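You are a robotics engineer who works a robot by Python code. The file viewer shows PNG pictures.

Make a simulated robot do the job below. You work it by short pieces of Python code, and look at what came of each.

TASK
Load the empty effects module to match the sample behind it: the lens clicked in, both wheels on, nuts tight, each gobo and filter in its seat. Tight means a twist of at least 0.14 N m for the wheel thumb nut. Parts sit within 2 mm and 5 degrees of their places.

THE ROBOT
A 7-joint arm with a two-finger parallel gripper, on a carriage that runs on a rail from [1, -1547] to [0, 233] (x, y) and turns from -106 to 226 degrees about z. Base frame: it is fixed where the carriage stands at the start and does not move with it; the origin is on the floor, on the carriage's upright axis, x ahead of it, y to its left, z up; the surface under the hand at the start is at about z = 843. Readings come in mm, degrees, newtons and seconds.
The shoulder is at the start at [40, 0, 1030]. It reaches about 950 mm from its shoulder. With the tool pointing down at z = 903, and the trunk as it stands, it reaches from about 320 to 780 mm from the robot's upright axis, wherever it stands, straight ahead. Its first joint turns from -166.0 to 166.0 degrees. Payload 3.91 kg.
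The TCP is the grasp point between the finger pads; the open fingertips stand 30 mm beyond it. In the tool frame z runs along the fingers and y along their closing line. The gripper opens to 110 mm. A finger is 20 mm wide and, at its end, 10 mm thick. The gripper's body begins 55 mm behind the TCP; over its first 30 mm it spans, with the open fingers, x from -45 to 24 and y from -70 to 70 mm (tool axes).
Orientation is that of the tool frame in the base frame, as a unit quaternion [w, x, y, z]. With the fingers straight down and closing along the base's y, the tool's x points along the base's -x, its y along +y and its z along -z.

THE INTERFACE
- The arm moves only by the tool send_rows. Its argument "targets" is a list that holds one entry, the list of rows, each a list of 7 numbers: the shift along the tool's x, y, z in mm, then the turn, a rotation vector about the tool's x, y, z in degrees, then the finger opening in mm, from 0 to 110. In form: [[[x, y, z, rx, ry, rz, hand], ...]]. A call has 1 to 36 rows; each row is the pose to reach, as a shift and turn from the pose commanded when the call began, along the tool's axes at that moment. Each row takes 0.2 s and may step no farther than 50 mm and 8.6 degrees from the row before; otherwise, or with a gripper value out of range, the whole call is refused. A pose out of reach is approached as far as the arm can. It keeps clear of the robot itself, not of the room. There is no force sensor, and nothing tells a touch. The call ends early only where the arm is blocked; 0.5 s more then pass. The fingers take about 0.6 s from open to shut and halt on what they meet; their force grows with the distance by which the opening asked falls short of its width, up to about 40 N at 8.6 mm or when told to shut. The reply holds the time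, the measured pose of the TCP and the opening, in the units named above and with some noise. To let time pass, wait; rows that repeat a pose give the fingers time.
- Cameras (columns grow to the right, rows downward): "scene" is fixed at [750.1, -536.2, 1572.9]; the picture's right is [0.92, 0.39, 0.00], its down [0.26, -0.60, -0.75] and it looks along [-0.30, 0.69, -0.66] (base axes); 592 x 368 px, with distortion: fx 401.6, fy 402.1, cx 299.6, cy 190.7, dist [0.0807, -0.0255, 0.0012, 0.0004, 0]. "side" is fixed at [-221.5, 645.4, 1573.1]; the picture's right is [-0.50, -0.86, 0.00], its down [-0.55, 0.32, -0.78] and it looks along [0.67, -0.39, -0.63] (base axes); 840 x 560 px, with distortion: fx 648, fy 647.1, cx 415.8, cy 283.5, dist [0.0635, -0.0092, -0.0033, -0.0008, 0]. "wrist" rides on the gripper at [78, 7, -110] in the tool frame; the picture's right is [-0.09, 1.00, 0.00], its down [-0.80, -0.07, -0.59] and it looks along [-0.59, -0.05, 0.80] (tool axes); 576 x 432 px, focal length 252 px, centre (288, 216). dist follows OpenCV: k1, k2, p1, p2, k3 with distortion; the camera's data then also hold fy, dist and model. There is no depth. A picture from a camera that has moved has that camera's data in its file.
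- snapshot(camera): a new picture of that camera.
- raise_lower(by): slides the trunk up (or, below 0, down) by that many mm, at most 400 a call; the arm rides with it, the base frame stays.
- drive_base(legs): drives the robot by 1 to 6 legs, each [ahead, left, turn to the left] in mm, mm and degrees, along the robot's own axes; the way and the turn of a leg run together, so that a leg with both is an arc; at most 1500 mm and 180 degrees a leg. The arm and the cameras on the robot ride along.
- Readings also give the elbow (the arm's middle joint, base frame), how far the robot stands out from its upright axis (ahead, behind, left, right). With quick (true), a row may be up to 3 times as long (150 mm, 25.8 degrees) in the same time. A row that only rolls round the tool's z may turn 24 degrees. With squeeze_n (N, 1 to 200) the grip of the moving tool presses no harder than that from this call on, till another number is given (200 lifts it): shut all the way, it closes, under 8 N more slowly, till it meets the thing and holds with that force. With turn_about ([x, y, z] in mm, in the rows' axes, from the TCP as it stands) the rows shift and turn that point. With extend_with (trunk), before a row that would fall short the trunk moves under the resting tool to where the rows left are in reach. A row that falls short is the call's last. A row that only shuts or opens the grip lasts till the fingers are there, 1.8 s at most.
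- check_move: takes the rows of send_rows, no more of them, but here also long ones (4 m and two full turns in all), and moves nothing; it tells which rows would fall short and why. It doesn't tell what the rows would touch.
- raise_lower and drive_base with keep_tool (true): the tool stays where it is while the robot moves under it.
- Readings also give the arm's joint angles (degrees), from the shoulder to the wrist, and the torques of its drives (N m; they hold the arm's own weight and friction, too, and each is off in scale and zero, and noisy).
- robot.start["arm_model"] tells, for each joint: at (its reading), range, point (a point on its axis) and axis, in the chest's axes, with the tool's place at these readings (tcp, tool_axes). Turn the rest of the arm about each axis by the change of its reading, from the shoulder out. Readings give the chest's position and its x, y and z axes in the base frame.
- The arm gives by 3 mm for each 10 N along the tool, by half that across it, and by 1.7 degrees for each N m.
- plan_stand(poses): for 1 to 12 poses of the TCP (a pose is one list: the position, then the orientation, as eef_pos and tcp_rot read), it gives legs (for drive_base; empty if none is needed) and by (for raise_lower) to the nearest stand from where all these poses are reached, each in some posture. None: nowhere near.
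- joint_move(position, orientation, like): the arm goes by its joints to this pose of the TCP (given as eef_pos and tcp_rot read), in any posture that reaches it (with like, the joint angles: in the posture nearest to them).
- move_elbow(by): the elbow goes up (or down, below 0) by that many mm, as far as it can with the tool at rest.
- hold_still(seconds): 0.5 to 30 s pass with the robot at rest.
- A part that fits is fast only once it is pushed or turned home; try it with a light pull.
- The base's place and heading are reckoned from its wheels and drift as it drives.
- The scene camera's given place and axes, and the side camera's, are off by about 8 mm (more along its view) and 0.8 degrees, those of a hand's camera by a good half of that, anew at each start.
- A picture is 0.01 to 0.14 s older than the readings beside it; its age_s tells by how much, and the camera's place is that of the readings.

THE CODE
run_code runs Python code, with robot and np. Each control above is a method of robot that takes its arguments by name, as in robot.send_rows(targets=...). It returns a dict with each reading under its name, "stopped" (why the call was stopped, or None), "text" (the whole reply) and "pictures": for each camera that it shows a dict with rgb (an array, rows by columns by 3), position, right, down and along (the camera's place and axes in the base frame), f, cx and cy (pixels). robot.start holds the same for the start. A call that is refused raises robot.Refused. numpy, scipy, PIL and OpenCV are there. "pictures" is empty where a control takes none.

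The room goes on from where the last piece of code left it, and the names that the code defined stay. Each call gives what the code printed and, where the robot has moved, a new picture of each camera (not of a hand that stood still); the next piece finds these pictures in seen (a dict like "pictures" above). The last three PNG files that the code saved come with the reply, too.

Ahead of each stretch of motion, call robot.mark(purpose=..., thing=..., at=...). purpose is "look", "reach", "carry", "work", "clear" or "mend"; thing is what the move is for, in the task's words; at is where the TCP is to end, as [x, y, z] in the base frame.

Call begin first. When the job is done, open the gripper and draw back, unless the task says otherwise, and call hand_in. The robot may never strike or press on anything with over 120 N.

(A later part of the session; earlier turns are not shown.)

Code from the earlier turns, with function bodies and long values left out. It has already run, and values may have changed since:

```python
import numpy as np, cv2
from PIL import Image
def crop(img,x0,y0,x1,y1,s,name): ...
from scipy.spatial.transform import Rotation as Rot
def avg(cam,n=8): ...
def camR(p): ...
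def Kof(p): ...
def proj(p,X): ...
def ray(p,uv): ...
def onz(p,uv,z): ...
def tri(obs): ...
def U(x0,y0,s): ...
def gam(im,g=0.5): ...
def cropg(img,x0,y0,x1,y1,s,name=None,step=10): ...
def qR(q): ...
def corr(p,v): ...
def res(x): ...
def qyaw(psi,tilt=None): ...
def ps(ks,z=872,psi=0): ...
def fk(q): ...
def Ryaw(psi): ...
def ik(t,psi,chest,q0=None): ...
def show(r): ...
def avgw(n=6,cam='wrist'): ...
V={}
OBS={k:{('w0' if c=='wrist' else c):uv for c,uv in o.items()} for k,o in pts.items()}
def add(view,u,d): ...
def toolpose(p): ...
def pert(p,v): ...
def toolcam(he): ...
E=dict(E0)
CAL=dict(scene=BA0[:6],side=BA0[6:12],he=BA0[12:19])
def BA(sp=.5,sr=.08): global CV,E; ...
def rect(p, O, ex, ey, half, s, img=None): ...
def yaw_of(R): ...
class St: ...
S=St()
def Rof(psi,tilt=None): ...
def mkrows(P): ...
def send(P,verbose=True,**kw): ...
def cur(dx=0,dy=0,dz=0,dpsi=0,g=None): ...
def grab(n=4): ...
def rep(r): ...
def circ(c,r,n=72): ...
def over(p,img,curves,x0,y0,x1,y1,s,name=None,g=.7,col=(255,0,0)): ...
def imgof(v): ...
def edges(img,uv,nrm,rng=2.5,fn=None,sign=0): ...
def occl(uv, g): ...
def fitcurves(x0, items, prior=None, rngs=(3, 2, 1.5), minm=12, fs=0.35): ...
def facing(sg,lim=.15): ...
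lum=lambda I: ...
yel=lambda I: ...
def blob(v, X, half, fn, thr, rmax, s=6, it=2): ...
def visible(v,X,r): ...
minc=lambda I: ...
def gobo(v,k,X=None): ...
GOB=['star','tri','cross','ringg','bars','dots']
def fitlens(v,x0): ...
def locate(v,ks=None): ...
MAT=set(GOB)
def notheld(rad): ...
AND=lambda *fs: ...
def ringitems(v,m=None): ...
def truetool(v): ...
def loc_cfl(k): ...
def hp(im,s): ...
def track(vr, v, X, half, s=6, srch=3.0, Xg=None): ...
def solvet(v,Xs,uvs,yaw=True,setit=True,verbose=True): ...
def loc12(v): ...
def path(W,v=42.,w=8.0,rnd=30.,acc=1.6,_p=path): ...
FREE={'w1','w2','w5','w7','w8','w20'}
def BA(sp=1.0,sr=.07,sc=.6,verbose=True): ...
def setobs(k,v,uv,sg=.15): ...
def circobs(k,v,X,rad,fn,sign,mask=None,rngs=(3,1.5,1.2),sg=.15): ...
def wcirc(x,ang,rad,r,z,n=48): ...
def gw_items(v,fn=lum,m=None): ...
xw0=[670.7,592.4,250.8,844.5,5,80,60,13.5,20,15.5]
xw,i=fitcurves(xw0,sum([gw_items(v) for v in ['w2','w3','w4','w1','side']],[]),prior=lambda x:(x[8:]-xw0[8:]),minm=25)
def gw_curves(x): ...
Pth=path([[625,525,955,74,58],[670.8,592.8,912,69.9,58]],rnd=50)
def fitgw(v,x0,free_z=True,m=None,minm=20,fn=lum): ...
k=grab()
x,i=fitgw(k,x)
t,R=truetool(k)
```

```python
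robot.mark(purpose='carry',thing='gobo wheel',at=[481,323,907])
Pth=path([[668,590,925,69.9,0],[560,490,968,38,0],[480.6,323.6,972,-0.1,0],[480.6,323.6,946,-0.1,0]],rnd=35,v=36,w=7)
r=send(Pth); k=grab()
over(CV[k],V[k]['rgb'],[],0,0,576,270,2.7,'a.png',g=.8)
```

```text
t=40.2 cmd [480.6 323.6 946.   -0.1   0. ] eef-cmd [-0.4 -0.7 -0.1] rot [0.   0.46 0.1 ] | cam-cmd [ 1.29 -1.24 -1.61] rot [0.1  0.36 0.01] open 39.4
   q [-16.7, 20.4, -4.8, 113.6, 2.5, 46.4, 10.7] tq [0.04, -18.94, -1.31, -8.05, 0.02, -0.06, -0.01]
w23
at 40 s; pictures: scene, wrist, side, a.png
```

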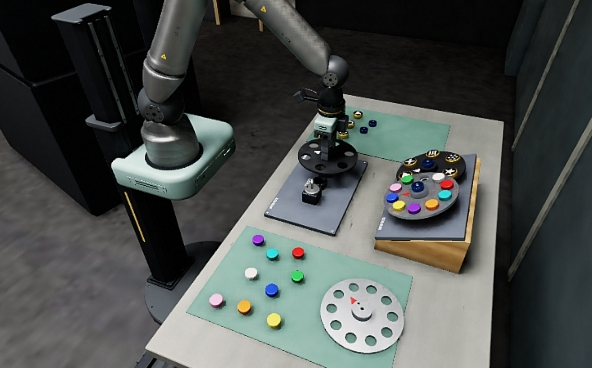

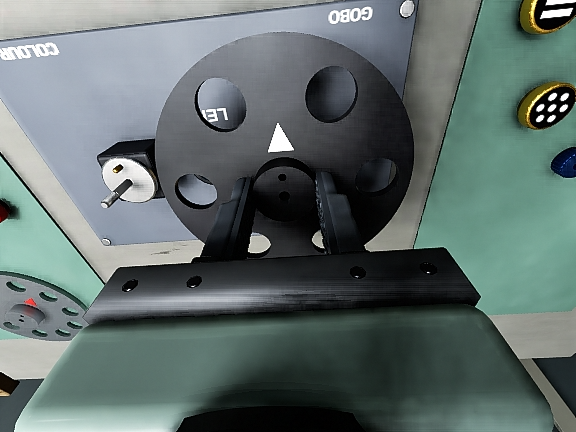

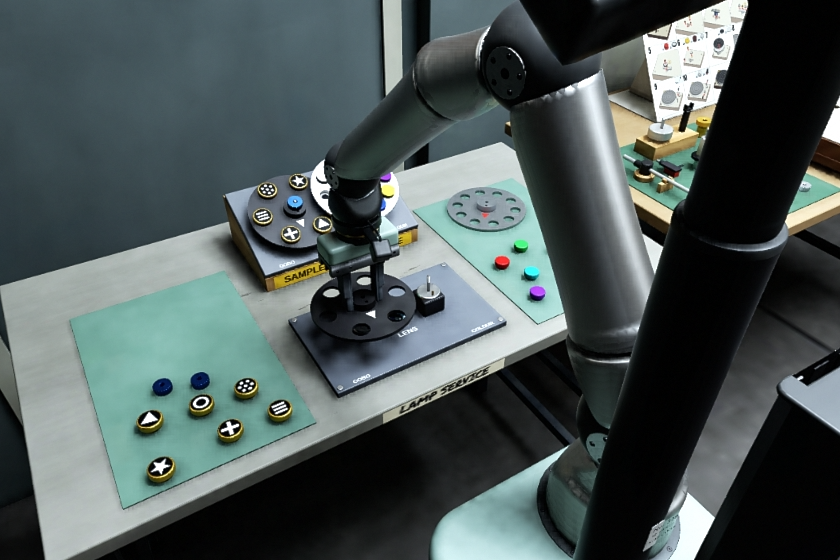

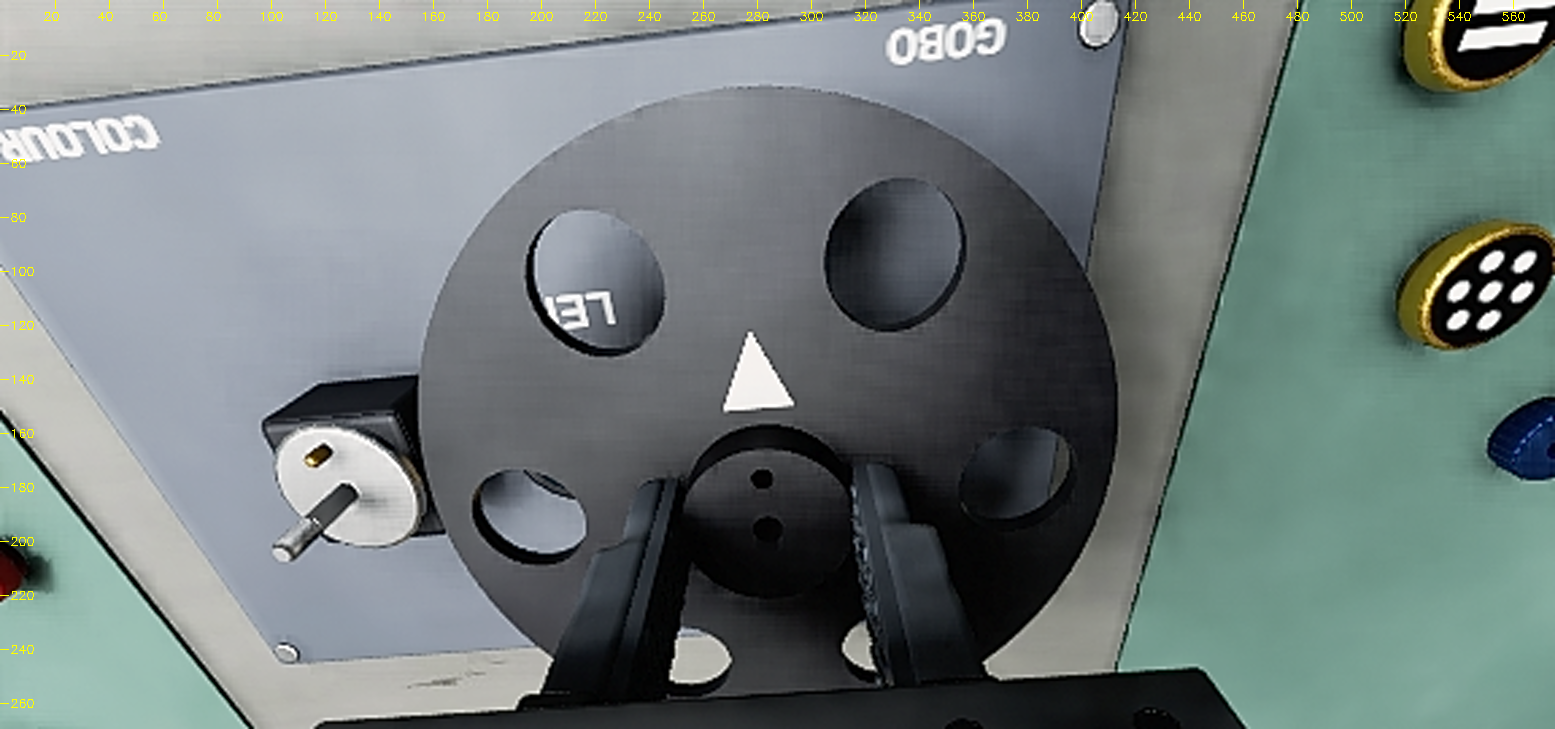

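```python
k=grab(); t,R=toolpose(V[k]); print(t-S.t,np.degrees(Rot.from_matrix(R@Ryaw(S.psi).T).as_rotvec()), np.abs(V[k]['img']-V['w23']['img']).mean())
a=over(CV[k],V[k]['rgb'],[[E[n] for n in ['cshaft','cpin','cfl','scr_fr']]],90,140,170,250,9,None,g=.9)
b=over(CV[k],V[k]['rgb'],[[E[n] for n in ['scr_nl','tGOBO']]],320,0,420,110,9,None,g=.9)
Image.fromarray(np.hstack([a,b])).save('a.png')
```

```text
w24
[ 1.29 -1.24 -1.61] [0.1  0.36 0.01] 0.51608413
at 40 s; pictures: a.png
```

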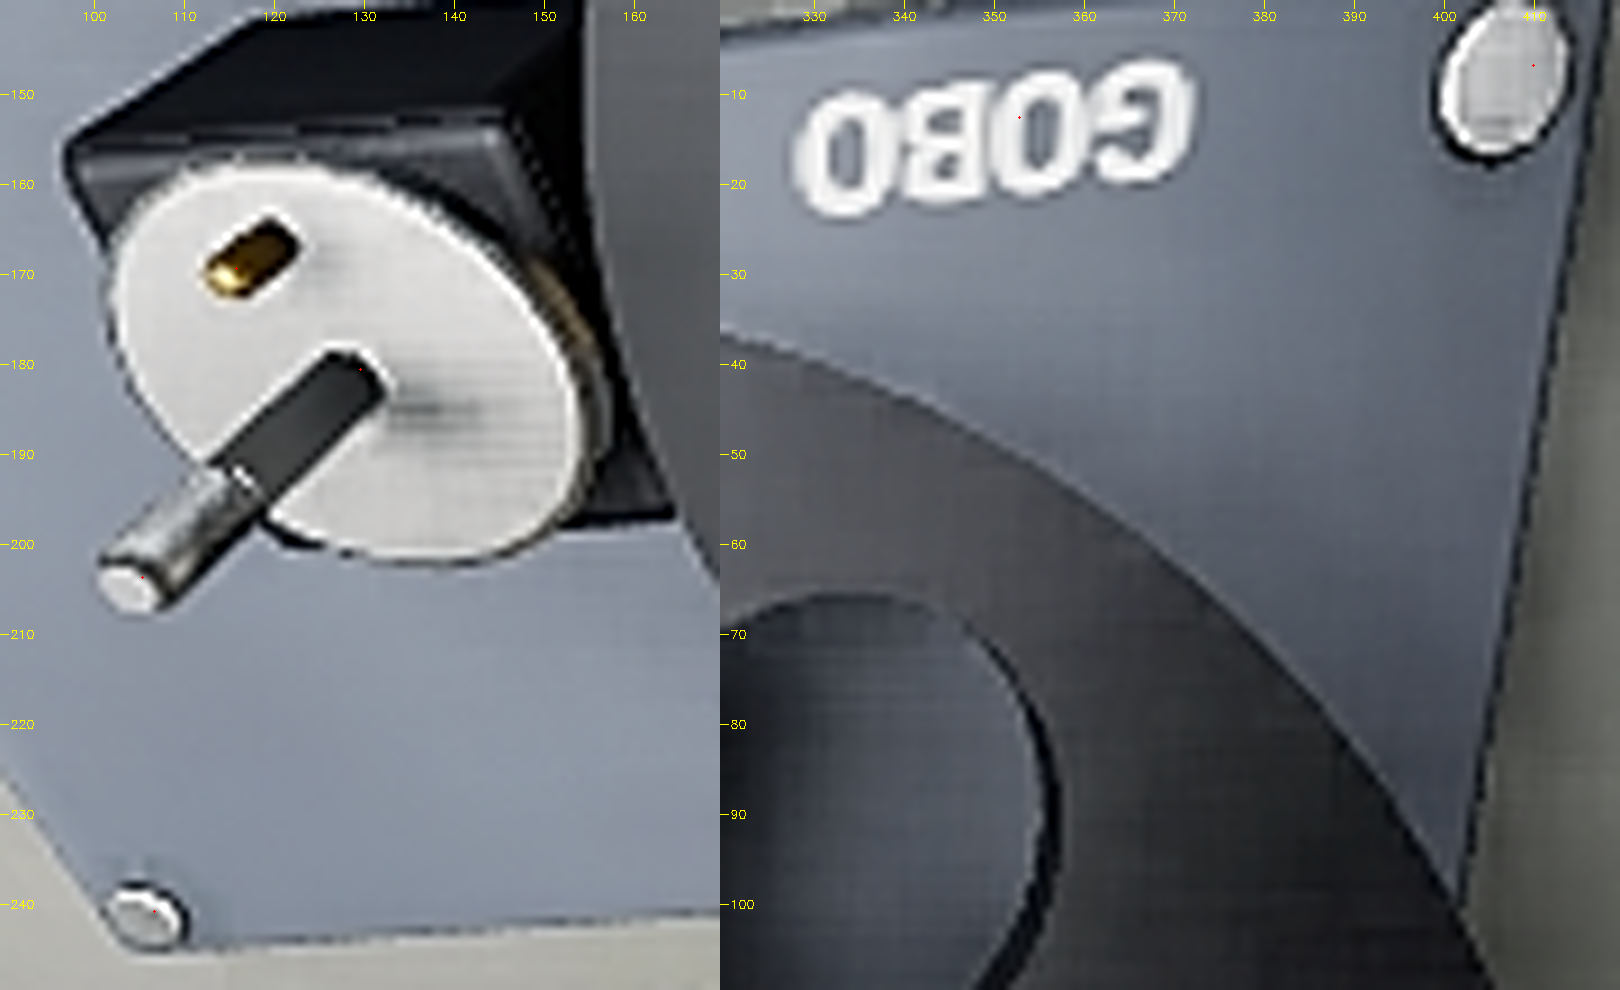

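```python
k='w23'; del V['w24']; CV.pop('w24',None)
u=U(90,140,9); setobs('cshaft',k,u(128,589),.25); setobs('cpin',k,u(228,277),.4); setobs('scr_fr',k,u(144,912),.3)
setobs('scr_nl',k,U(320,0,9)(1505-720,78),.3)
def locmod(k,names=('tGOBO','tL','tCOL','tS','tLENS'),hs=dict(tGOBO=8,tL=3.5,tCOL=8,tS=4,tLENS=9)):
    for kk in names:
        if visible(k,E[kk],hs[kk]*1.1):
            Xr=onz(CV['w1'],OBS[kk]['w1'],E[kk][2])[0]; p_,sc_=track('w1',k,Xr,hs[kk],srch=4.); print(kk,round(sc_,2),p_-proj(CV[k],E[kk])[0])
            if sc_>.78: setobs(kk,k,p_,.2)
locmod(k,('tGOBO','tL'))
def resolve(k,verbose=True):
    ks=[n for n in OBS if k in OBS[n] and n in E]; return solvet(k,[E[n] for n in ks],[OBS[n][k] for n in ks],verbose=verbose)
resolve(k)
circobs('cfl',k,E['cfl'],18.6,lum,-1,rngs=(1.2,1))
X,a=gobo(k,'dots'); setobs('dots',k,proj(CV[k],X)[0],.25)
FREE.add(k); BA()
def wheel_in_tool(k,x0,items,minm=15,wt=[0,0,0,0,30,30,30,30,1,1]):
    # fit in a frame that is level with the tool, so that the tool's tilt does not bias it
    keep=CV[k]; tcm=toolcam(CAL['he']); Rw=np.diag([-1.,1,-1]); c=dict(tcm); c['position']=Rw@tcm['position']; c['right'],c['down'],c['along']=camR(tcm)@Rw.T; CV[k]=c
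    x0=np.array(x0,float)
    try: x,i=fitcurves(x0,items(k),prior=lambda x:(x-x0)*wt,minm=minm,rngs=(2,1.5,1.2))
    finally: CV[k]=keep
    return x,i
gx0=[-.54,-.13,180,-33,5.57,81.85,59.85,13.82,20,14]
for v in ['w22',k]:
    xt,i=wheel_in_tool(v,gx0,gw_items); print(v,xt,i)
def heldpt(k,p):  # p: level tool frame (x ahead at psi 0, z up)
    t,R=truetool(k); return t+R@(np.diag([-1.,1,-1])@np.array(p))
print('hole bottom',heldpt(k,[xt[0],xt[1],xt[3]-6]),'shaft',E['gshaft'],E['gfl'],'pin',E['gpin'], 'yaw',yaw_of(truetool(k)[1])+xt[2]-180)
for kk in ['cshaft','cfl','cpin','ringc']: print(kk,E[kk])
```

```text
tL 0.9 [-1.53  0.74]
w23 tool [481.24 323.89 944.7 ] -cmd [ 0.64  0.29 -1.3 ] yaw -0.11 rms px 0.29 n 5
cfl w23 [480.01 203.88  18.76] n=65 med=0.18
he [ 2.02 -2.32 -5.6   0.12  0.04 -0.08] f 0.0010 [ 9.73 -0.01] c [ 0.4  -0.32 -0.96] rms 0.48
w0 [-0.47  1.41  0.69 -0.01  0.07  0.04] true-cmd 
w1 [ 0.1   0.57 -0.4  -0.06 -0.01 -0.01] true-cmd 
w2 [-0.16 -0.06  0.37 -0.01  0.02  0.02] true-cmd [-0.25 -0.67 -0.48]
w3 [ 0.51  0.22  0.11 -0.    0.   -0.  ] true-cmd [ 2.46 -1.    7.92]
w4 [ 0.5   0.44 -0.58  0.   -0.01 -0.  ] true-cmd [ 0.99 -0.66 -0.19]
w7 [-0.15 -0.41  0.24 -0.01  0.01  0.  ] true-cmd [-0.24 -0.59 -1.02]
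w8 [ 0.29 -0.65  0.15  0.    0.01  0.  ] true-cmd [ 0.99 -0.51 -0.82]
w20 [-0.58 -1.14 -0.09  0.02 -0.03  0.  ] true-cmd [ 0.92  0.25 -2.13]
w23 [-0.61  1.09  0.65  0.06 -0.03  0.  ] true-cmd [ 0.68 -0.14 -0.95]
w22 [ -0.67  -0.1  179.98 -32.85   5.57  81.85  59.85  13.82  20.    14.  ] n=254 med=0.10
w23 [ -0.7   -0.06 179.98 -32.87   5.57  81.85  59.85  13.83  20.    14.  ] n=229 med=0.10
hole bottom [480.35 323.5  906.18] shaft [480.49 323.01 900.78] [480.62 322.87 868.45] pin [467.64 322.87 875.53] yaw -0.11018444330042598
cshaft [480.34 203.28 919.15]
cfl [480.29 203.22 886.64]
cpin [467.3  203.32 894.28]
ringc [480.54 263.08 854.83]
at 40 s; pictures: none, as the robot has not moved
```

```python
r=send([cur(0.05,-0.4,-1.8),cur(0.1,-0.6,-3.6)]); k=grab()
def relocal(vr,k,LM,srch=4.,thr=.75):
    Xs=[];uv=[]
    for X,h in LM:
        if not visible(k,X,h): continue
        p_,sc_=track(vr,k,X,h,srch=srch)
        if sc_>thr: Xs.append(X);uv.append(p_)
    return solvet(k,Xs,uv)
LM23=[(E['cshaft'],3),(E['cpin'],3),(E['tL'],3.5),(E['scr_fr'],5),(E['dots'],8),(E['tGOBO']+[2,-8,0],4),(onz(CV['w23'],(50,48),850)[0],6),(E['cfl']+[0,-16,0],5),(onz(CV['w23'],(99,157),882)[0],4)]
relocal('w23',k,LM23)
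print('hole bottom',heldpt(k,[xt[0],xt[1],xt[3]-6]),'shaft',E['gshaft'])
```

```text
t=40.9 cmd [480.7 323.  942.4  -0.1   0. ] eef-cmd [-0.4 -0.2 -1.4] rot [0.   0.46 0.1 ] | cam-cmd [ 0.75 -0.4  -0.62] rot [0.15 0.45 0.11] open 39.4
   q [-16.7, 20.8, -4.7, 113.7, 2.5, 45.9, 10.6] tq [0.01, -18.07, -1.04, -7.84, 0.08, 0.0, 0.01]
w24
w24 tool [481.43 323.53 941.71] -cmd [ 0.73  0.53 -0.69] yaw -0.00 rms px 0.06 n 9
hole bottom [480.44 323.58 902.85] shaft [480.49 323.01 900.78]
at 41 s; pictures: scene, wrist, side
```

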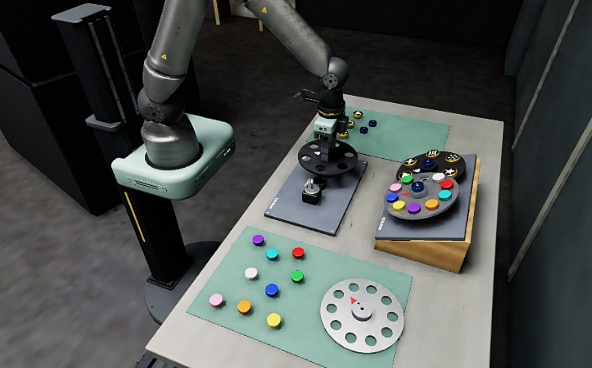

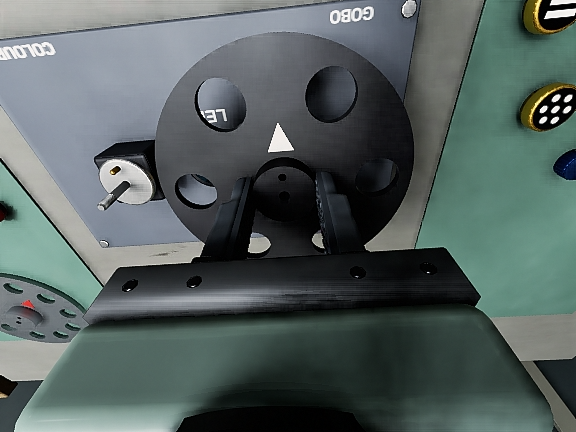

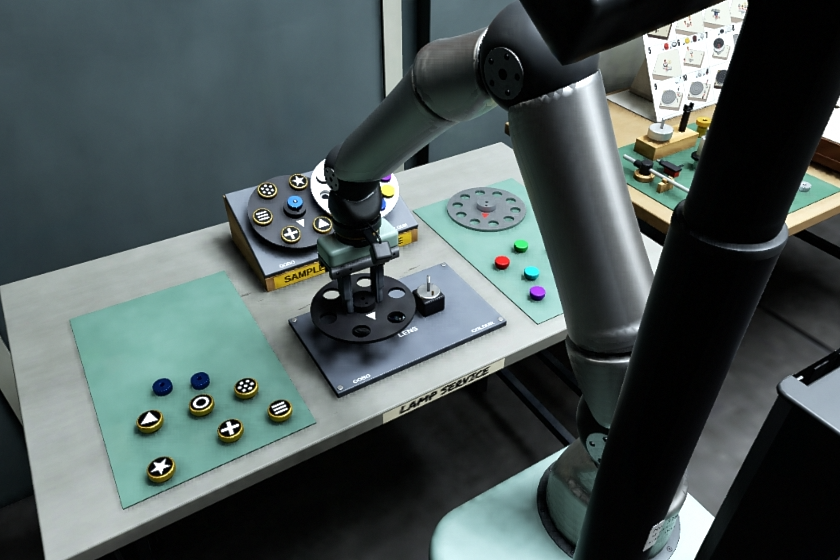

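```python
r=send([cur(0,-0.6,-0.7),cur(0,-0.6,-2.5),cur(0,-0.55,-5),cur(0,-0.5,-8)]); k=grab()
relocal('w23',k,LM23)
print('hole bottom',heldpt(k,[xt[0],xt[1],xt[3]-6]),'shaft',E['gshaft'])
```

```text
t=42.1 cmd [480.7 322.5 934.4  -0.1   0. ] eef-cmd [ 0.4  0.9 -1.8] rot [0.   0.34 0.1 ] | cam-cmd [-0.69  0.73 -1.74] rot [0.15 0.31 0.13] open 39.4
   q [-16.6, 21.5, -4.7, 114.2, 2.6, 44.6, 10.5] tq [-0.16, -18.27, -1.27, -8.22, 0.02, 0.17, 0.12]
w25
w25 tool [481.12 323.12 933.13] -cmd [ 0.42  0.62 -1.27] yaw -0.02 rms px 0.08 n 8
hole bottom [480.23 323.16 894.27] shaft [480.49 323.01 900.78]
at 42 s; pictures: scene, wrist, side
```

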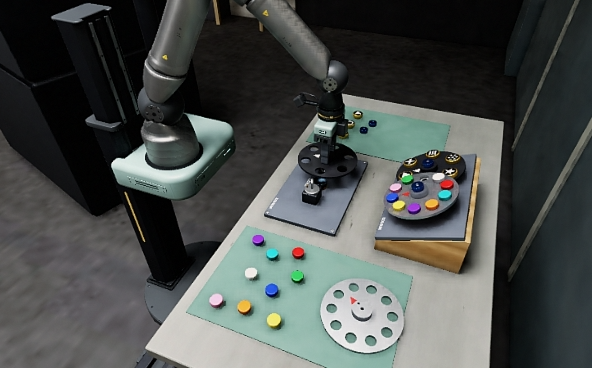

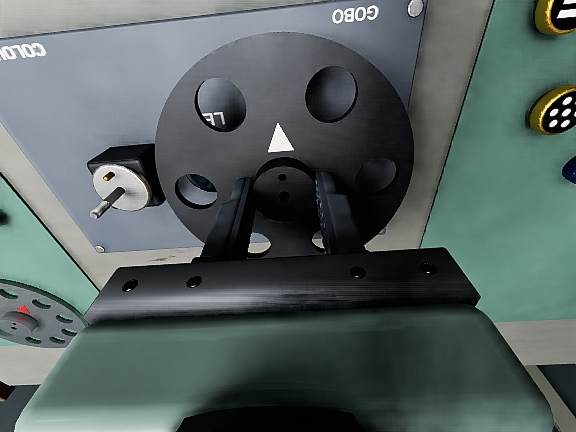

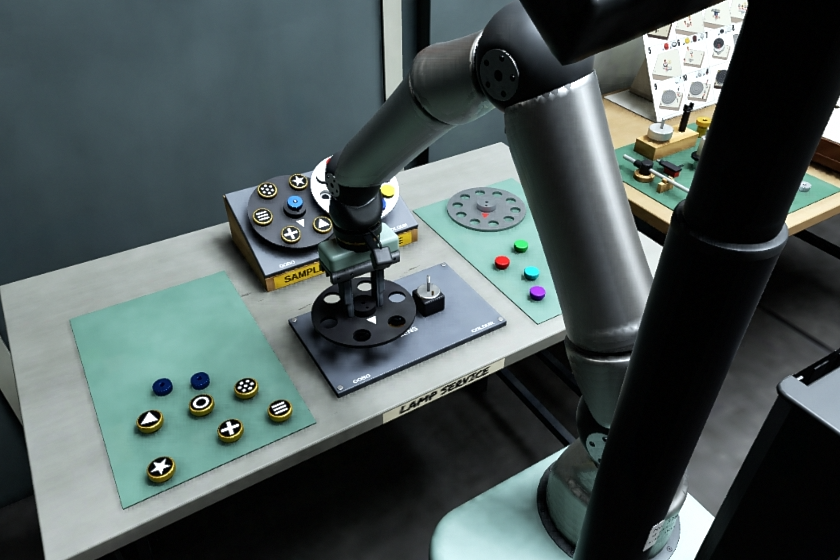

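```python
r=send([cur(0.1,0,-4),cur(0.1,0,-10),cur(0.1,0,-16),cur(0.1,0,-20.5),cur(0.1,0,-24.5),cur(0.1,0,-28)]); k=grab()
relocal('w25',k,LM23,srch=5.)
print('hole bottom',heldpt(k,[xt[0],xt[1],xt[3]-6]),'flange',E['gfl'])
print(wheel_in_tool(k,xt,gw_items))
over(CV[k],V[k]['rgb'],[],230,140,340,240,9,'a.png',g=.55)
```

```text
t=43.5 cmd [480.8 322.5 906.4  -0.1   0. ] eef-cmd [-0.3 -0.4  1.5] rot [-0.11  0.34  0.1 ] | cam-cmd [1.18 0.03 1.22] rot [0.12 0.27 0.1 ] open 39.4
   q [-16.4, 24.2, -4.5, 115.2, 2.9, 41.0, 10.2] tq [-0.99, -15.65, -0.57, -6.18, 0.48, 0.0, 0.04]
w26
w26 tool [481.53 322.61 907.89] -cmd [0.73 0.11 1.49] yaw -0.01 rms px 0.16 n 5
hole bottom [480.64 322.63 869.02] flange [480.62 322.87 868.45]
(array([ -0.57,  -0.07, 179.98, -32.78,   5.57,  81.84,  59.86,  13.83,  20.  ,  14.  ]), 'n=162 med=0.13')
at 44 s; pictures: scene, wrist, side, a.png
```

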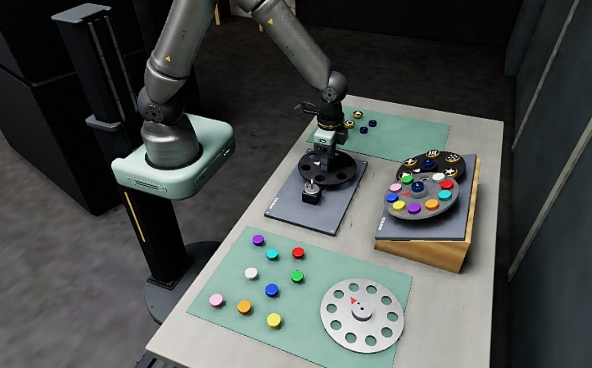

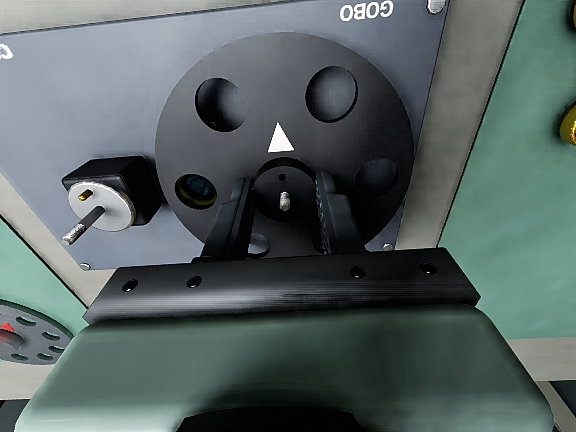

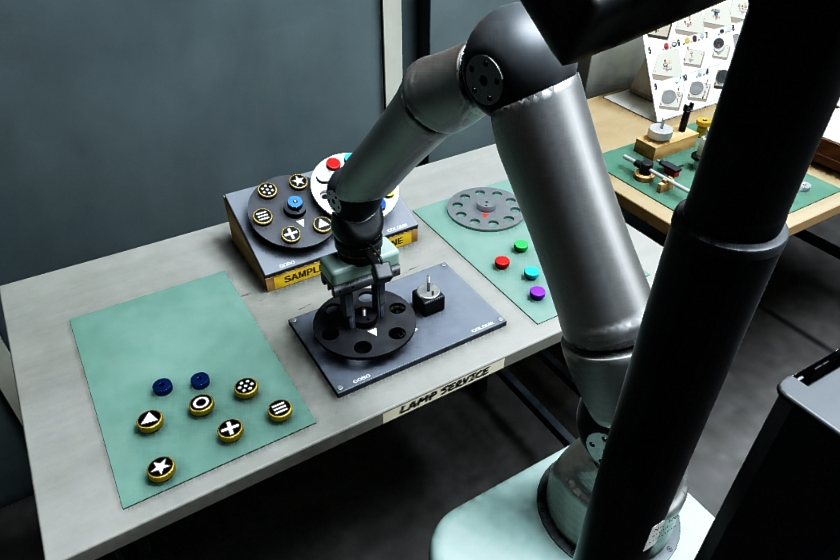

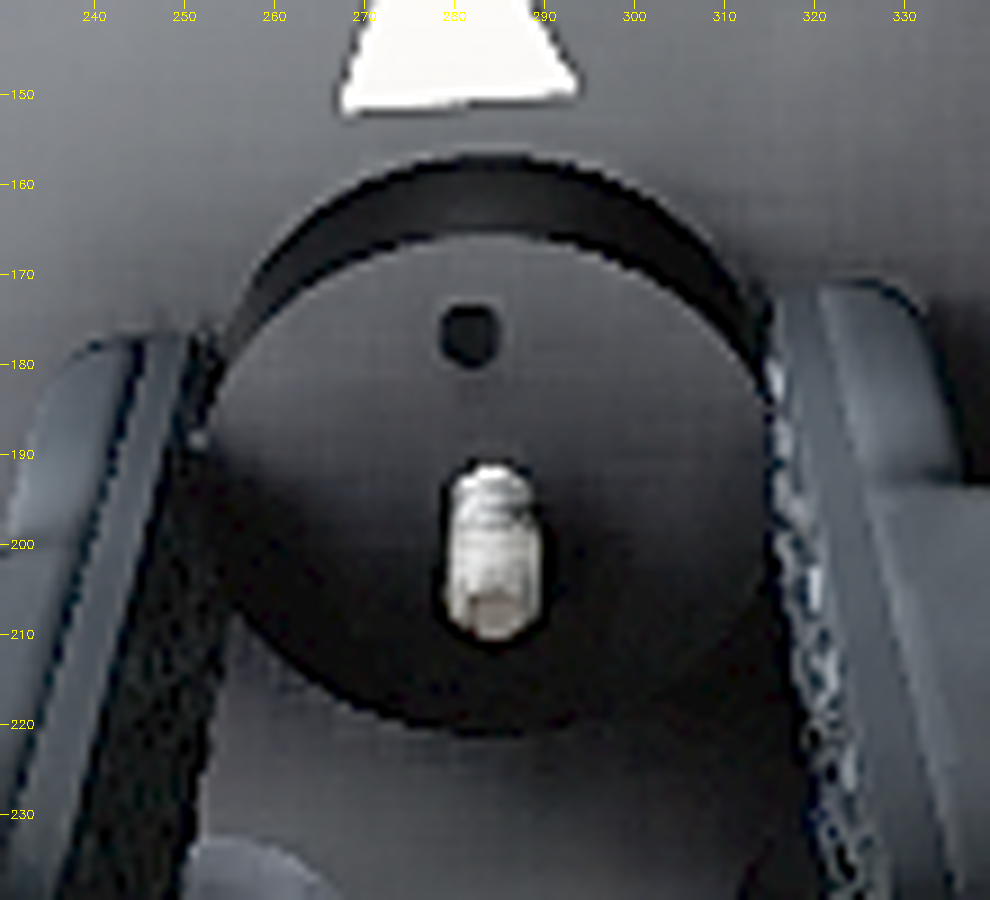

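```python
robot.mark(purpose='clear',thing='gobo wheel',at=[481,323,940])
r=send([cur(0,0,1.8),cur(0,0,1.8,g=52)],verbose=False)
robot.mark(purpose='reach',thing='wheel thumb nut',at=[517,580,873])
Pth=path([[481,324,955,0,52],[512,540,945,68,42],[517,580.6,900,80,42]],rnd=35)
r=send(Pth); k=grab()
def fitcyl(v,x0,fn,sign,wt=(3,30,3),m=None,minm=12,rngs=(3,2,1.5)):
    x0=np.array(x0,float)
    it=[(v,lambda x:circ([x[0],x[1],x[3]],x[2]),AND(facing(-1),m),fn,sign),(v,lambda x:circ([x[0],x[1],x[4]],x[2]),AND(facing(1),m),fn,sign)]
    return fitcurves(x0,it,prior=lambda x:(x[2:]-x0[2:])*wt,minm=minm,rngs=rngs)
grn=lambda I:I[...,1]
it=[]
for v in ['w2','w4','w21','w1','side',k]:
    it+=[(v,lambda x:circ([x[0],x[1],x[3]],x[2]),facing(-1),grn,1),(v,lambda x:circ([x[0],x[1],x[4]],x[2]),facing(1),grn,1)]
xn,i=fitcurves([517.2,580.3,13,852,840.5],it); print('nut all',xn,i)
x,i=fitcyl(k,xn,grn,1); t,R=truetool(k); print(x,i,x[:2]-t[:2],t[2]-x[3:])
over(CV[k],V[k]['rgb'],[circ([x[0],x[1],x[3]],x[2]),circ([x[0],x[1],x[4]],x[2])],220,120,350,240,8,'a.png',g=.55)
```

```text
t=47.4 cmd [517.  580.6 900.   80.   42. ] eef-cmd [-1.5  0.3 -1. ] rot [ 0.07 -0.09  0.02] | cam-cmd [-1.54  0.6  -1.21] rot [-0.1  -0.05 -0.11] open 42.6
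   q [-27.1, 43.0, 15.1, 84.0, -12.7, 54.6, -34.2] tq [0.17, -25.0, 0.73, -8.16, 0.07, -0.1, 0.11]
w27
nut all [517.19 580.33  12.57 852.43 840.76] n=299 med=0.14
[515.67 580.57  12.54 852.43 840.78] n=69 med=0.13 [ 0.21 -0.63] [46.35 58.  ]
at 47 s; pictures: scene, wrist, side, a.png
```

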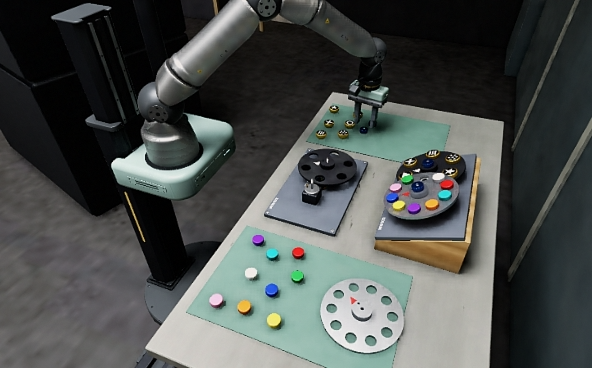

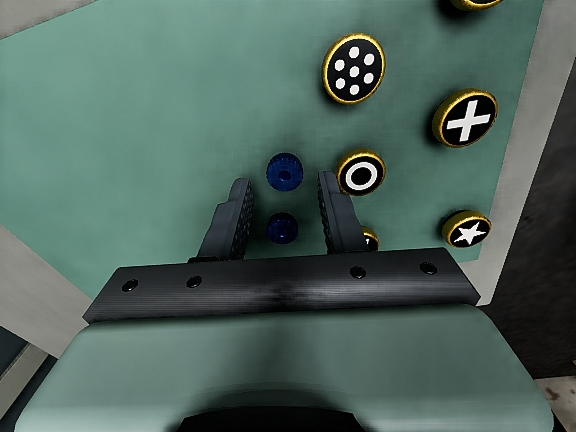

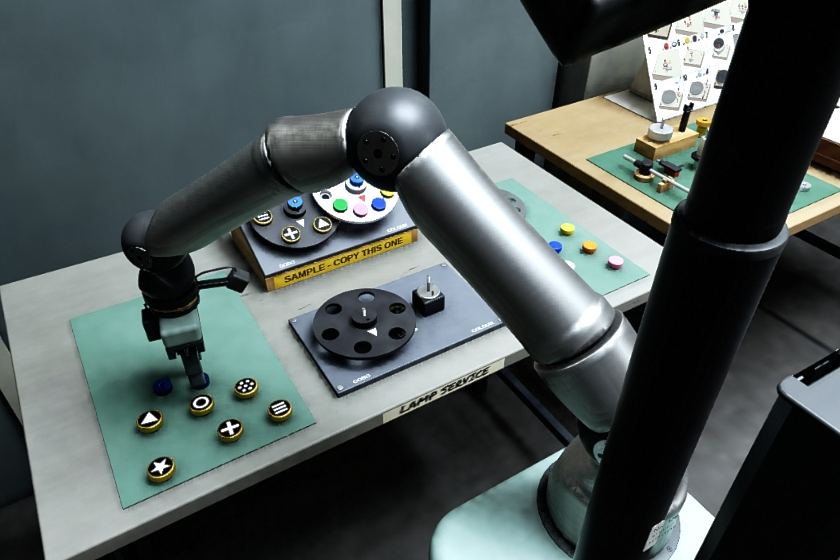

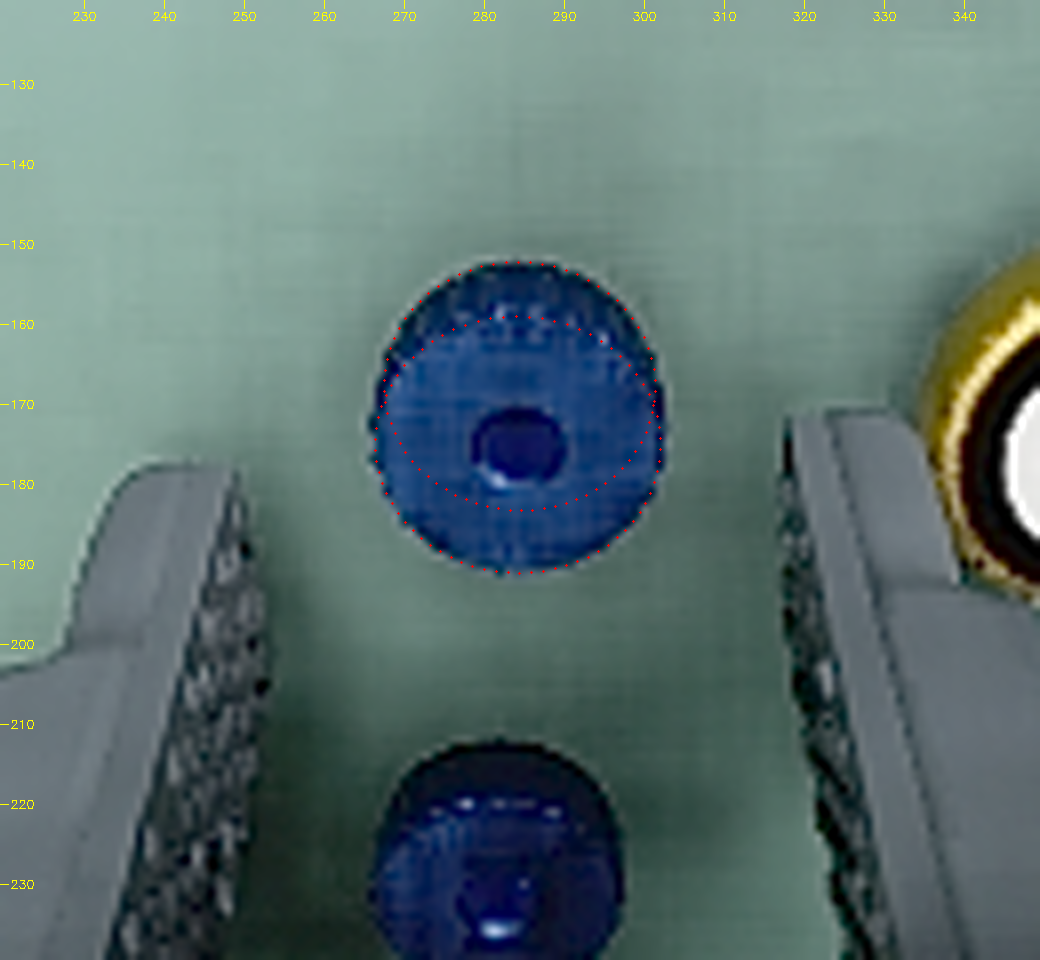

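```python
def locate(v,verbose=True):
    for kk in GOB:
        if kk in MAT and visible(v,E[kk],13.2):
            X,a=gobo(v,kk); X,a=gobo(v,kk,X); setobs(kk,v,proj(CV[v],X)[0],.15); ANG.setdefault(kk,[]).append(a)
            if verbose: print(v,kk,X-E[kk],round(a,1))
ANG={}
locate(k); FREE.add(k); BA(verbose=False)
x,i=fitcyl(k,[517.2,580.3,12.55,852.4,840.8],grn,1); t,R=truetool(k); print(x,i,x[:2]-t[:2],t[2]-x[3:],t-S.t)
d=x[:2]-t[:2]
r=send(path([cur(d[0],d[1],873.2-t[2])],v=18),verbose=False)
r=send([cur(g=0)],squeeze_n=25); k=grab(); locate(k); resolve(k)
t,R=truetool(k); x,i=fitcyl(k,[t[0],t[1],12.5,852.4,840.8],grn,1,minm=6); print(x,i,x[:2]-t[:2],t[2]-x[3:])
over(CV[k],V[k]['rgb'],[circ([x[0],x[1],x[3]],x[2]),circ([x[0],x[1],x[4]],x[2]),circ([x[0],x[1],x[3]],4,20)],240,140,330,240,9,'a.png',g=.55)
```

```text
w27 cross [-1.08  0.32  0.  ] -5.3
w27 dots [-1.41  0.64  0.  ] 24.3
he [ 2.01 -2.29 -5.6   0.11  0.04 -0.08] f 0.0010 [ 9.73 -0.01] c [ 0.19 -0.21 -0.96] rms 0.48
[517.08 580.19  12.58 852.4  840.81] n=69 med=0.12 [ 0.26 -0.42] [46.82 58.4 ] [-0.18  0.02 -0.78]
t=49.8 cmd [517.26 580.18 873.98  80.     0.  ] eef-cmd [-0.56 -0.18  1.12] rot [ 0.07 -0.09  0.02] | cam-cmd [ 0.32 -0.33 -0.53] rot [ 0.03 -0.06 -0.1 ] open 23.9
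   q [-28.1, 44.9, 13.2, 84.7, -11.9, 51.7, -34.8] tq [0.03, -24.96, 0.87, -7.53, 0.07, 0.04, 0.0]
w28
w28 cross [-0.43  0.33  0.  ] -5.2
w28 ringg [-0.53  0.25  0.  ] 0
w28 dots [-0.5   0.48  0.  ] 24.2
w28 tool [518.18 579.31 873.74] -cmd [ 0.91 -0.87 -0.25] yaw 79.87 rms px 0.06 n 3
[518.43 580.15  12.63 852.4  840.78] n=35 med=0.15 [0.25 0.84] [21.34 32.95]
at 50 s; pictures: scene, wrist, side, a.png
```

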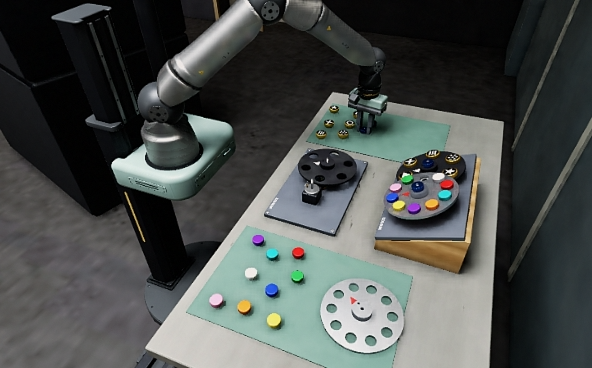

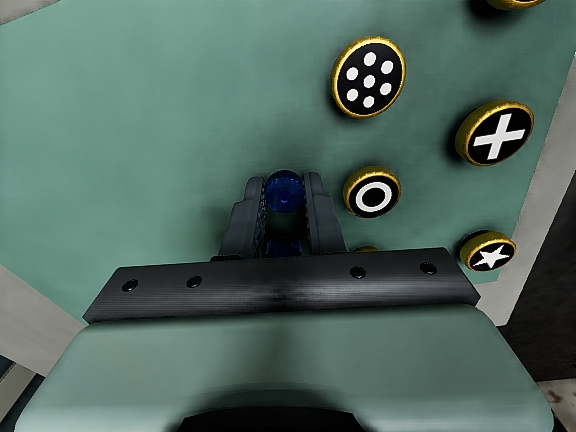

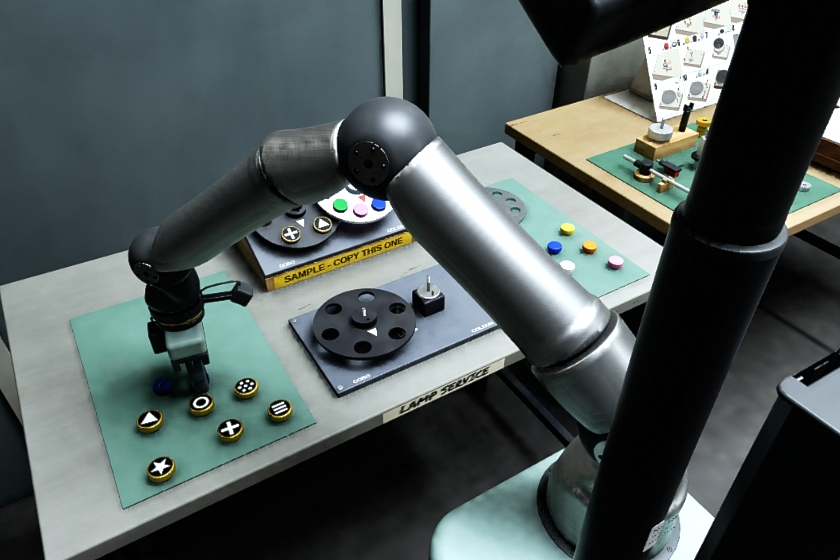

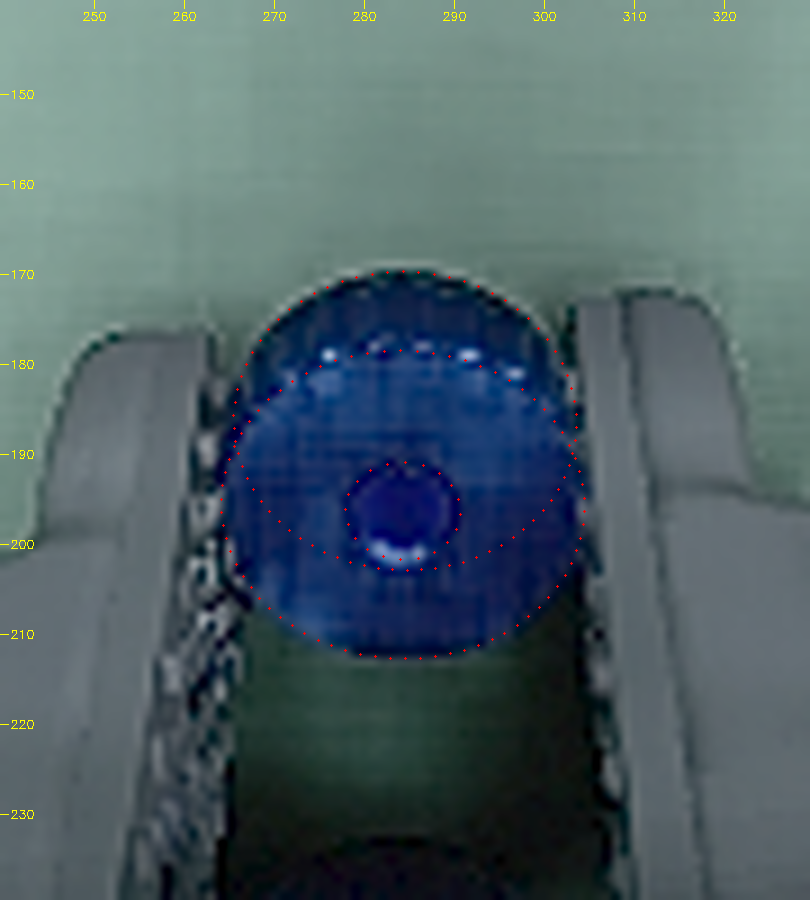

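```python
def Rz2(psi): a=np.radians(psi); return np.array([[np.cos(a),-np.sin(a)],[np.sin(a),np.cos(a)]])
H=Rz2(-79.87)@(x[:2]-t[:2]); Hz=t[2]-x[3]; print(H,Hz)
GS=np.array([480.55,322.95])
tg=GS-Rz2(168)@H-[0.7,0.0]
robot.mark(purpose='carry',thing='wheel thumb nut',at=[481,323,934])
Pth=path([[517,578,935,85,0],[*tg,965,165,0],[*tg,940,168,0]],rnd=30)
r=send(Pth); k=grab()
over(CV[k],V[k]['rgb'],[],0,0,576,270,2.7,'a.png',g=.7)
```

```text
[ 0.87 -0.1 ] 21.337915625353048
t=53.1 cmd [480.68 322.67 940.   168.     0.  ] eef-cmd [-0.78  0.83 -1.9 ] rot [-0.23  0.02 -0.06] | cam-cmd [-0.2   1.77 -1.18] rot [-0.29 -0.05 -0.1 ] open 23.9
   q [15.6, 24.2, 34.5, 114.0, -18.8, 47.3, -138.4] tq [0.34, -15.48, 1.29, -7.63, 0.06, -0.07, 0.09]
w29
at 53 s; pictures: scene, wrist, side, a.png
```

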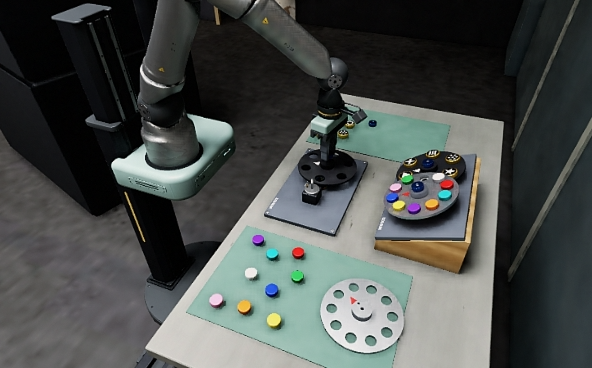

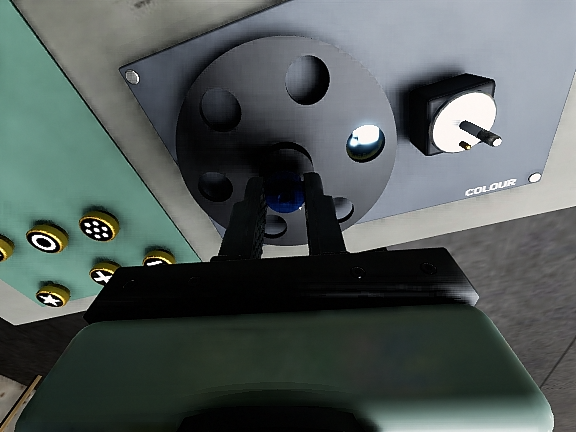

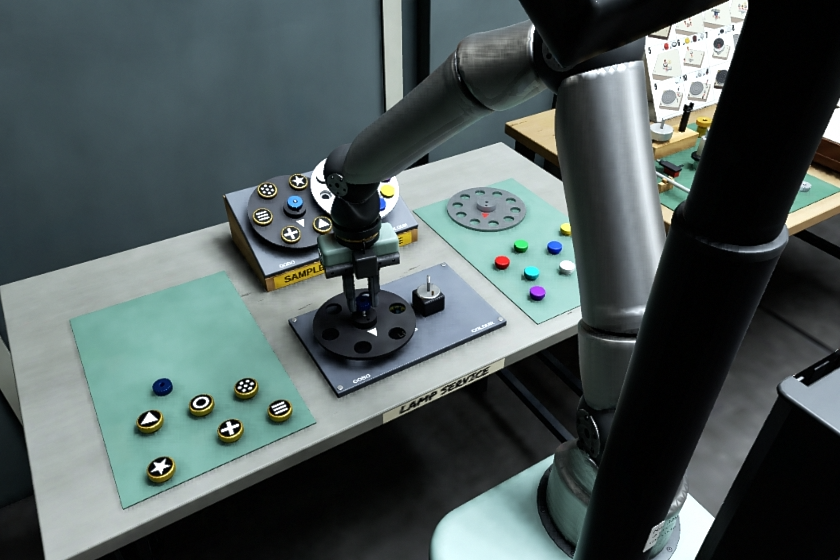

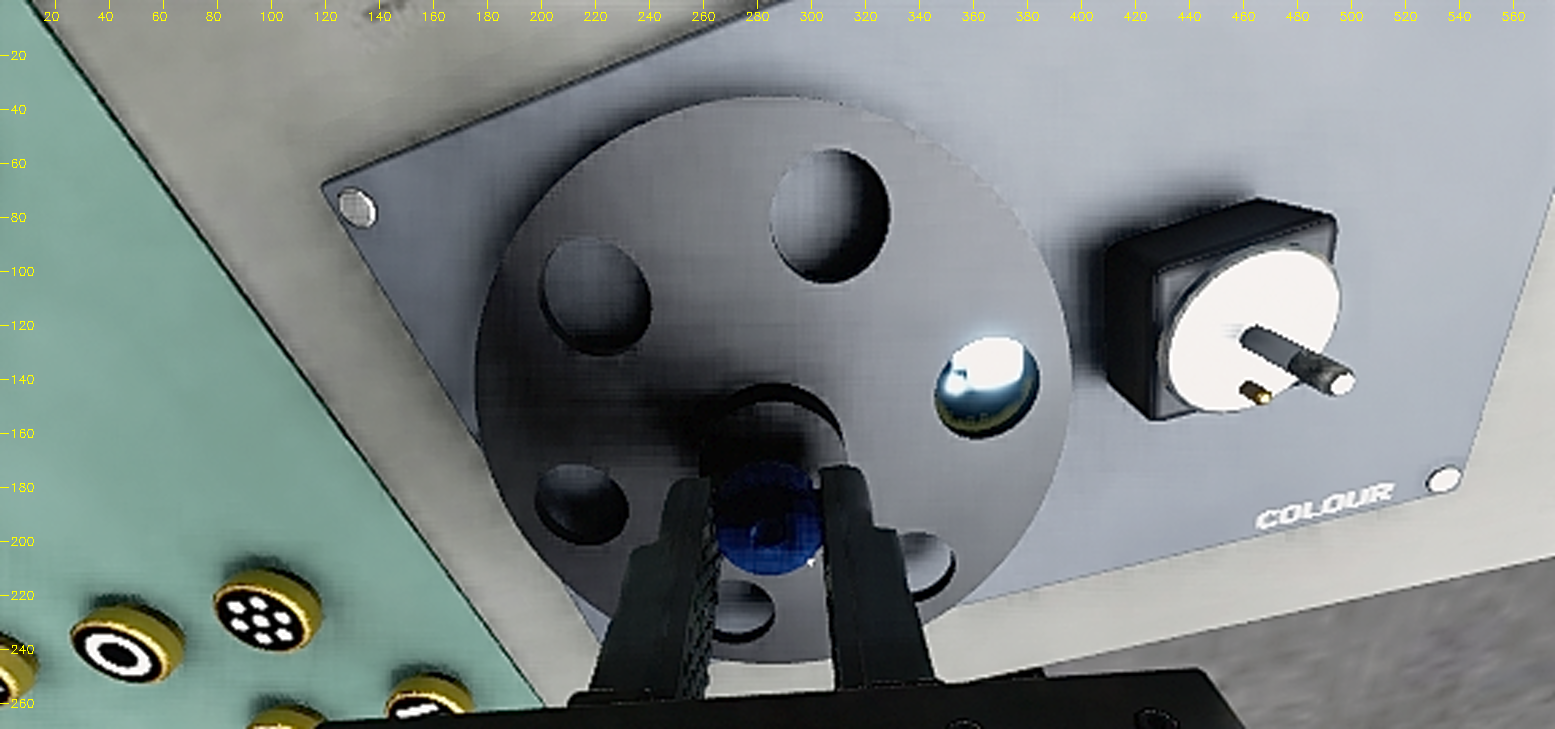

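```python
u=U(0,0,2.7); setobs('scr_fl',k,u(356,206),.35); setobs('scr_nr',k,u(1444,479),.3); setobs('cshaft',k,u(1343,383),.3); setobs('cpin',k,u(1265,398),.4)
locmod(k,('tCOL',)); resolve(k); locate(k); circobs('cfl',k,E['cfl'],18.6,lum,-1,rngs=(1.5,1.2,1)); FREE.add(k)
BA()
def gw_top(v,m=None):
    # top edges of rim and seats, either polarity; for the wheel on the module
    it=[(v,lambda x:circ([x[0],x[1],x[3]],x[5],160),AND(facing(-1,-.3),m),None,0)]
    for a in range(30,390,60):
        it+=[(v,lambda x,a=a:wcirc(x,a,x[6],x[7],x[3]),AND(facing(1,0),m),None,0)]
        it+=[(v,lambda x,a=a:wcirc(x,a,x[6],x[7],x[3]),AND(facing(-1,0.2),m),lum,1)]
    return it
def fitwheel(v,x0,items,m=None,minm=8,zw=0,rngs=(1.5,1.0,1.0)):
    x0=np.array(x0,float); wt=np.array([0,0,0,zw,30,10,30,10,1,1])
    return fitcurves(x0,items(v,m),prior=lambda x:(x-x0)*wt,minm=minm,rngs=rngs)
GW=np.array([480.55,322.9,179.95,874.6,5.57,81.85,59.85,13.82,20,14])
x,i=fitwheel(k,GW,gw_top,notheld(13)); print(x,i)
t,R=truetool(k); print('nut bottom',heldpt(k,[*H,-Hz-12]),'shaft',E['gshaft'],E['gfl'])
over(CV[k],V[k]['rgb'],gw_curves(x),165,25,410,250,5.5,'a.png',g=.55)
```

```text
tCOL 0.6 [-1.76  0.99]
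w29 tool [481.27 323.88 938.93] -cmd [ 0.59  1.21 -1.07] yaw 167.98 rms px 0.23 n 4
w29 ringg [-0.41 -0.15  0.  ] 0
w29 dots [-0.38  0.01  0.  ] 24.1
cfl w29 [480.18 203.47  18.76] n=68 med=0.10
he [ 1.95 -2.25 -5.8   0.09  0.03 -0.09] f 0.0007 [ 9.75 -0.01] c [ 0.12  0.04 -1.  ] rms 0.48
w0 [-0.49  1.44  0.55 -0.02  0.07  0.03] true-cmd 
w1 [ 0.09  0.62 -0.54 -0.07 -0.01 -0.02] true-cmd 
w2 [-0.44  0.17  0.29 -0.01  0.02  0.02] true-cmd [-0.53 -0.44 -0.57]
w3 [ 0.27  0.39  0.11  0.   -0.   -0.  ] true-cmd [ 2.22 -0.83  7.92]
w4 [ 0.28  0.57 -0.61 -0.   -0.01 -0.  ] true-cmd [ 0.77 -0.53 -0.22]
w7 [-0.47 -0.23  0.19 -0.    0.02 -0.  ] true-cmd [-0.56 -0.41 -1.07]
w8 [-0.03 -0.49  0.09  0.01  0.02  0.  ] true-cmd [ 0.67 -0.35 -0.89]
w20 [-0.87 -0.9  -0.18  0.02 -0.03 -0.  ] true-cmd [ 0.64  0.49 -2.21]
w23 [-0.74  1.19  0.58  0.04 -0.03  0.01] true-cmd [ 0.55 -0.05 -1.03]
w27 [ 1.19 -0.4   0.38  0.    0.01  0.01] true-cmd [-0.34  0.2  -0.84]
w28 [ 0.42 -0.37  0.18  0.   -0.   -0.02] true-cmd [ 0.73 -0.7  -0.35]
w29 [ 0.56 -0.76  0.1  -0.   -0.03  0.01] true-cmd [ 0.36  1.01 -1.08]
[480.   322.99 179.93 875.09   5.57  81.77  59.85  13.88  20.    14.  ] n=344 med=0.11
nut bottom [480.25 323.8  905.58] shaft [480.22 323.06 900.88] [480.34 322.91 868.55]
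at 53 s; pictures: a.png
```

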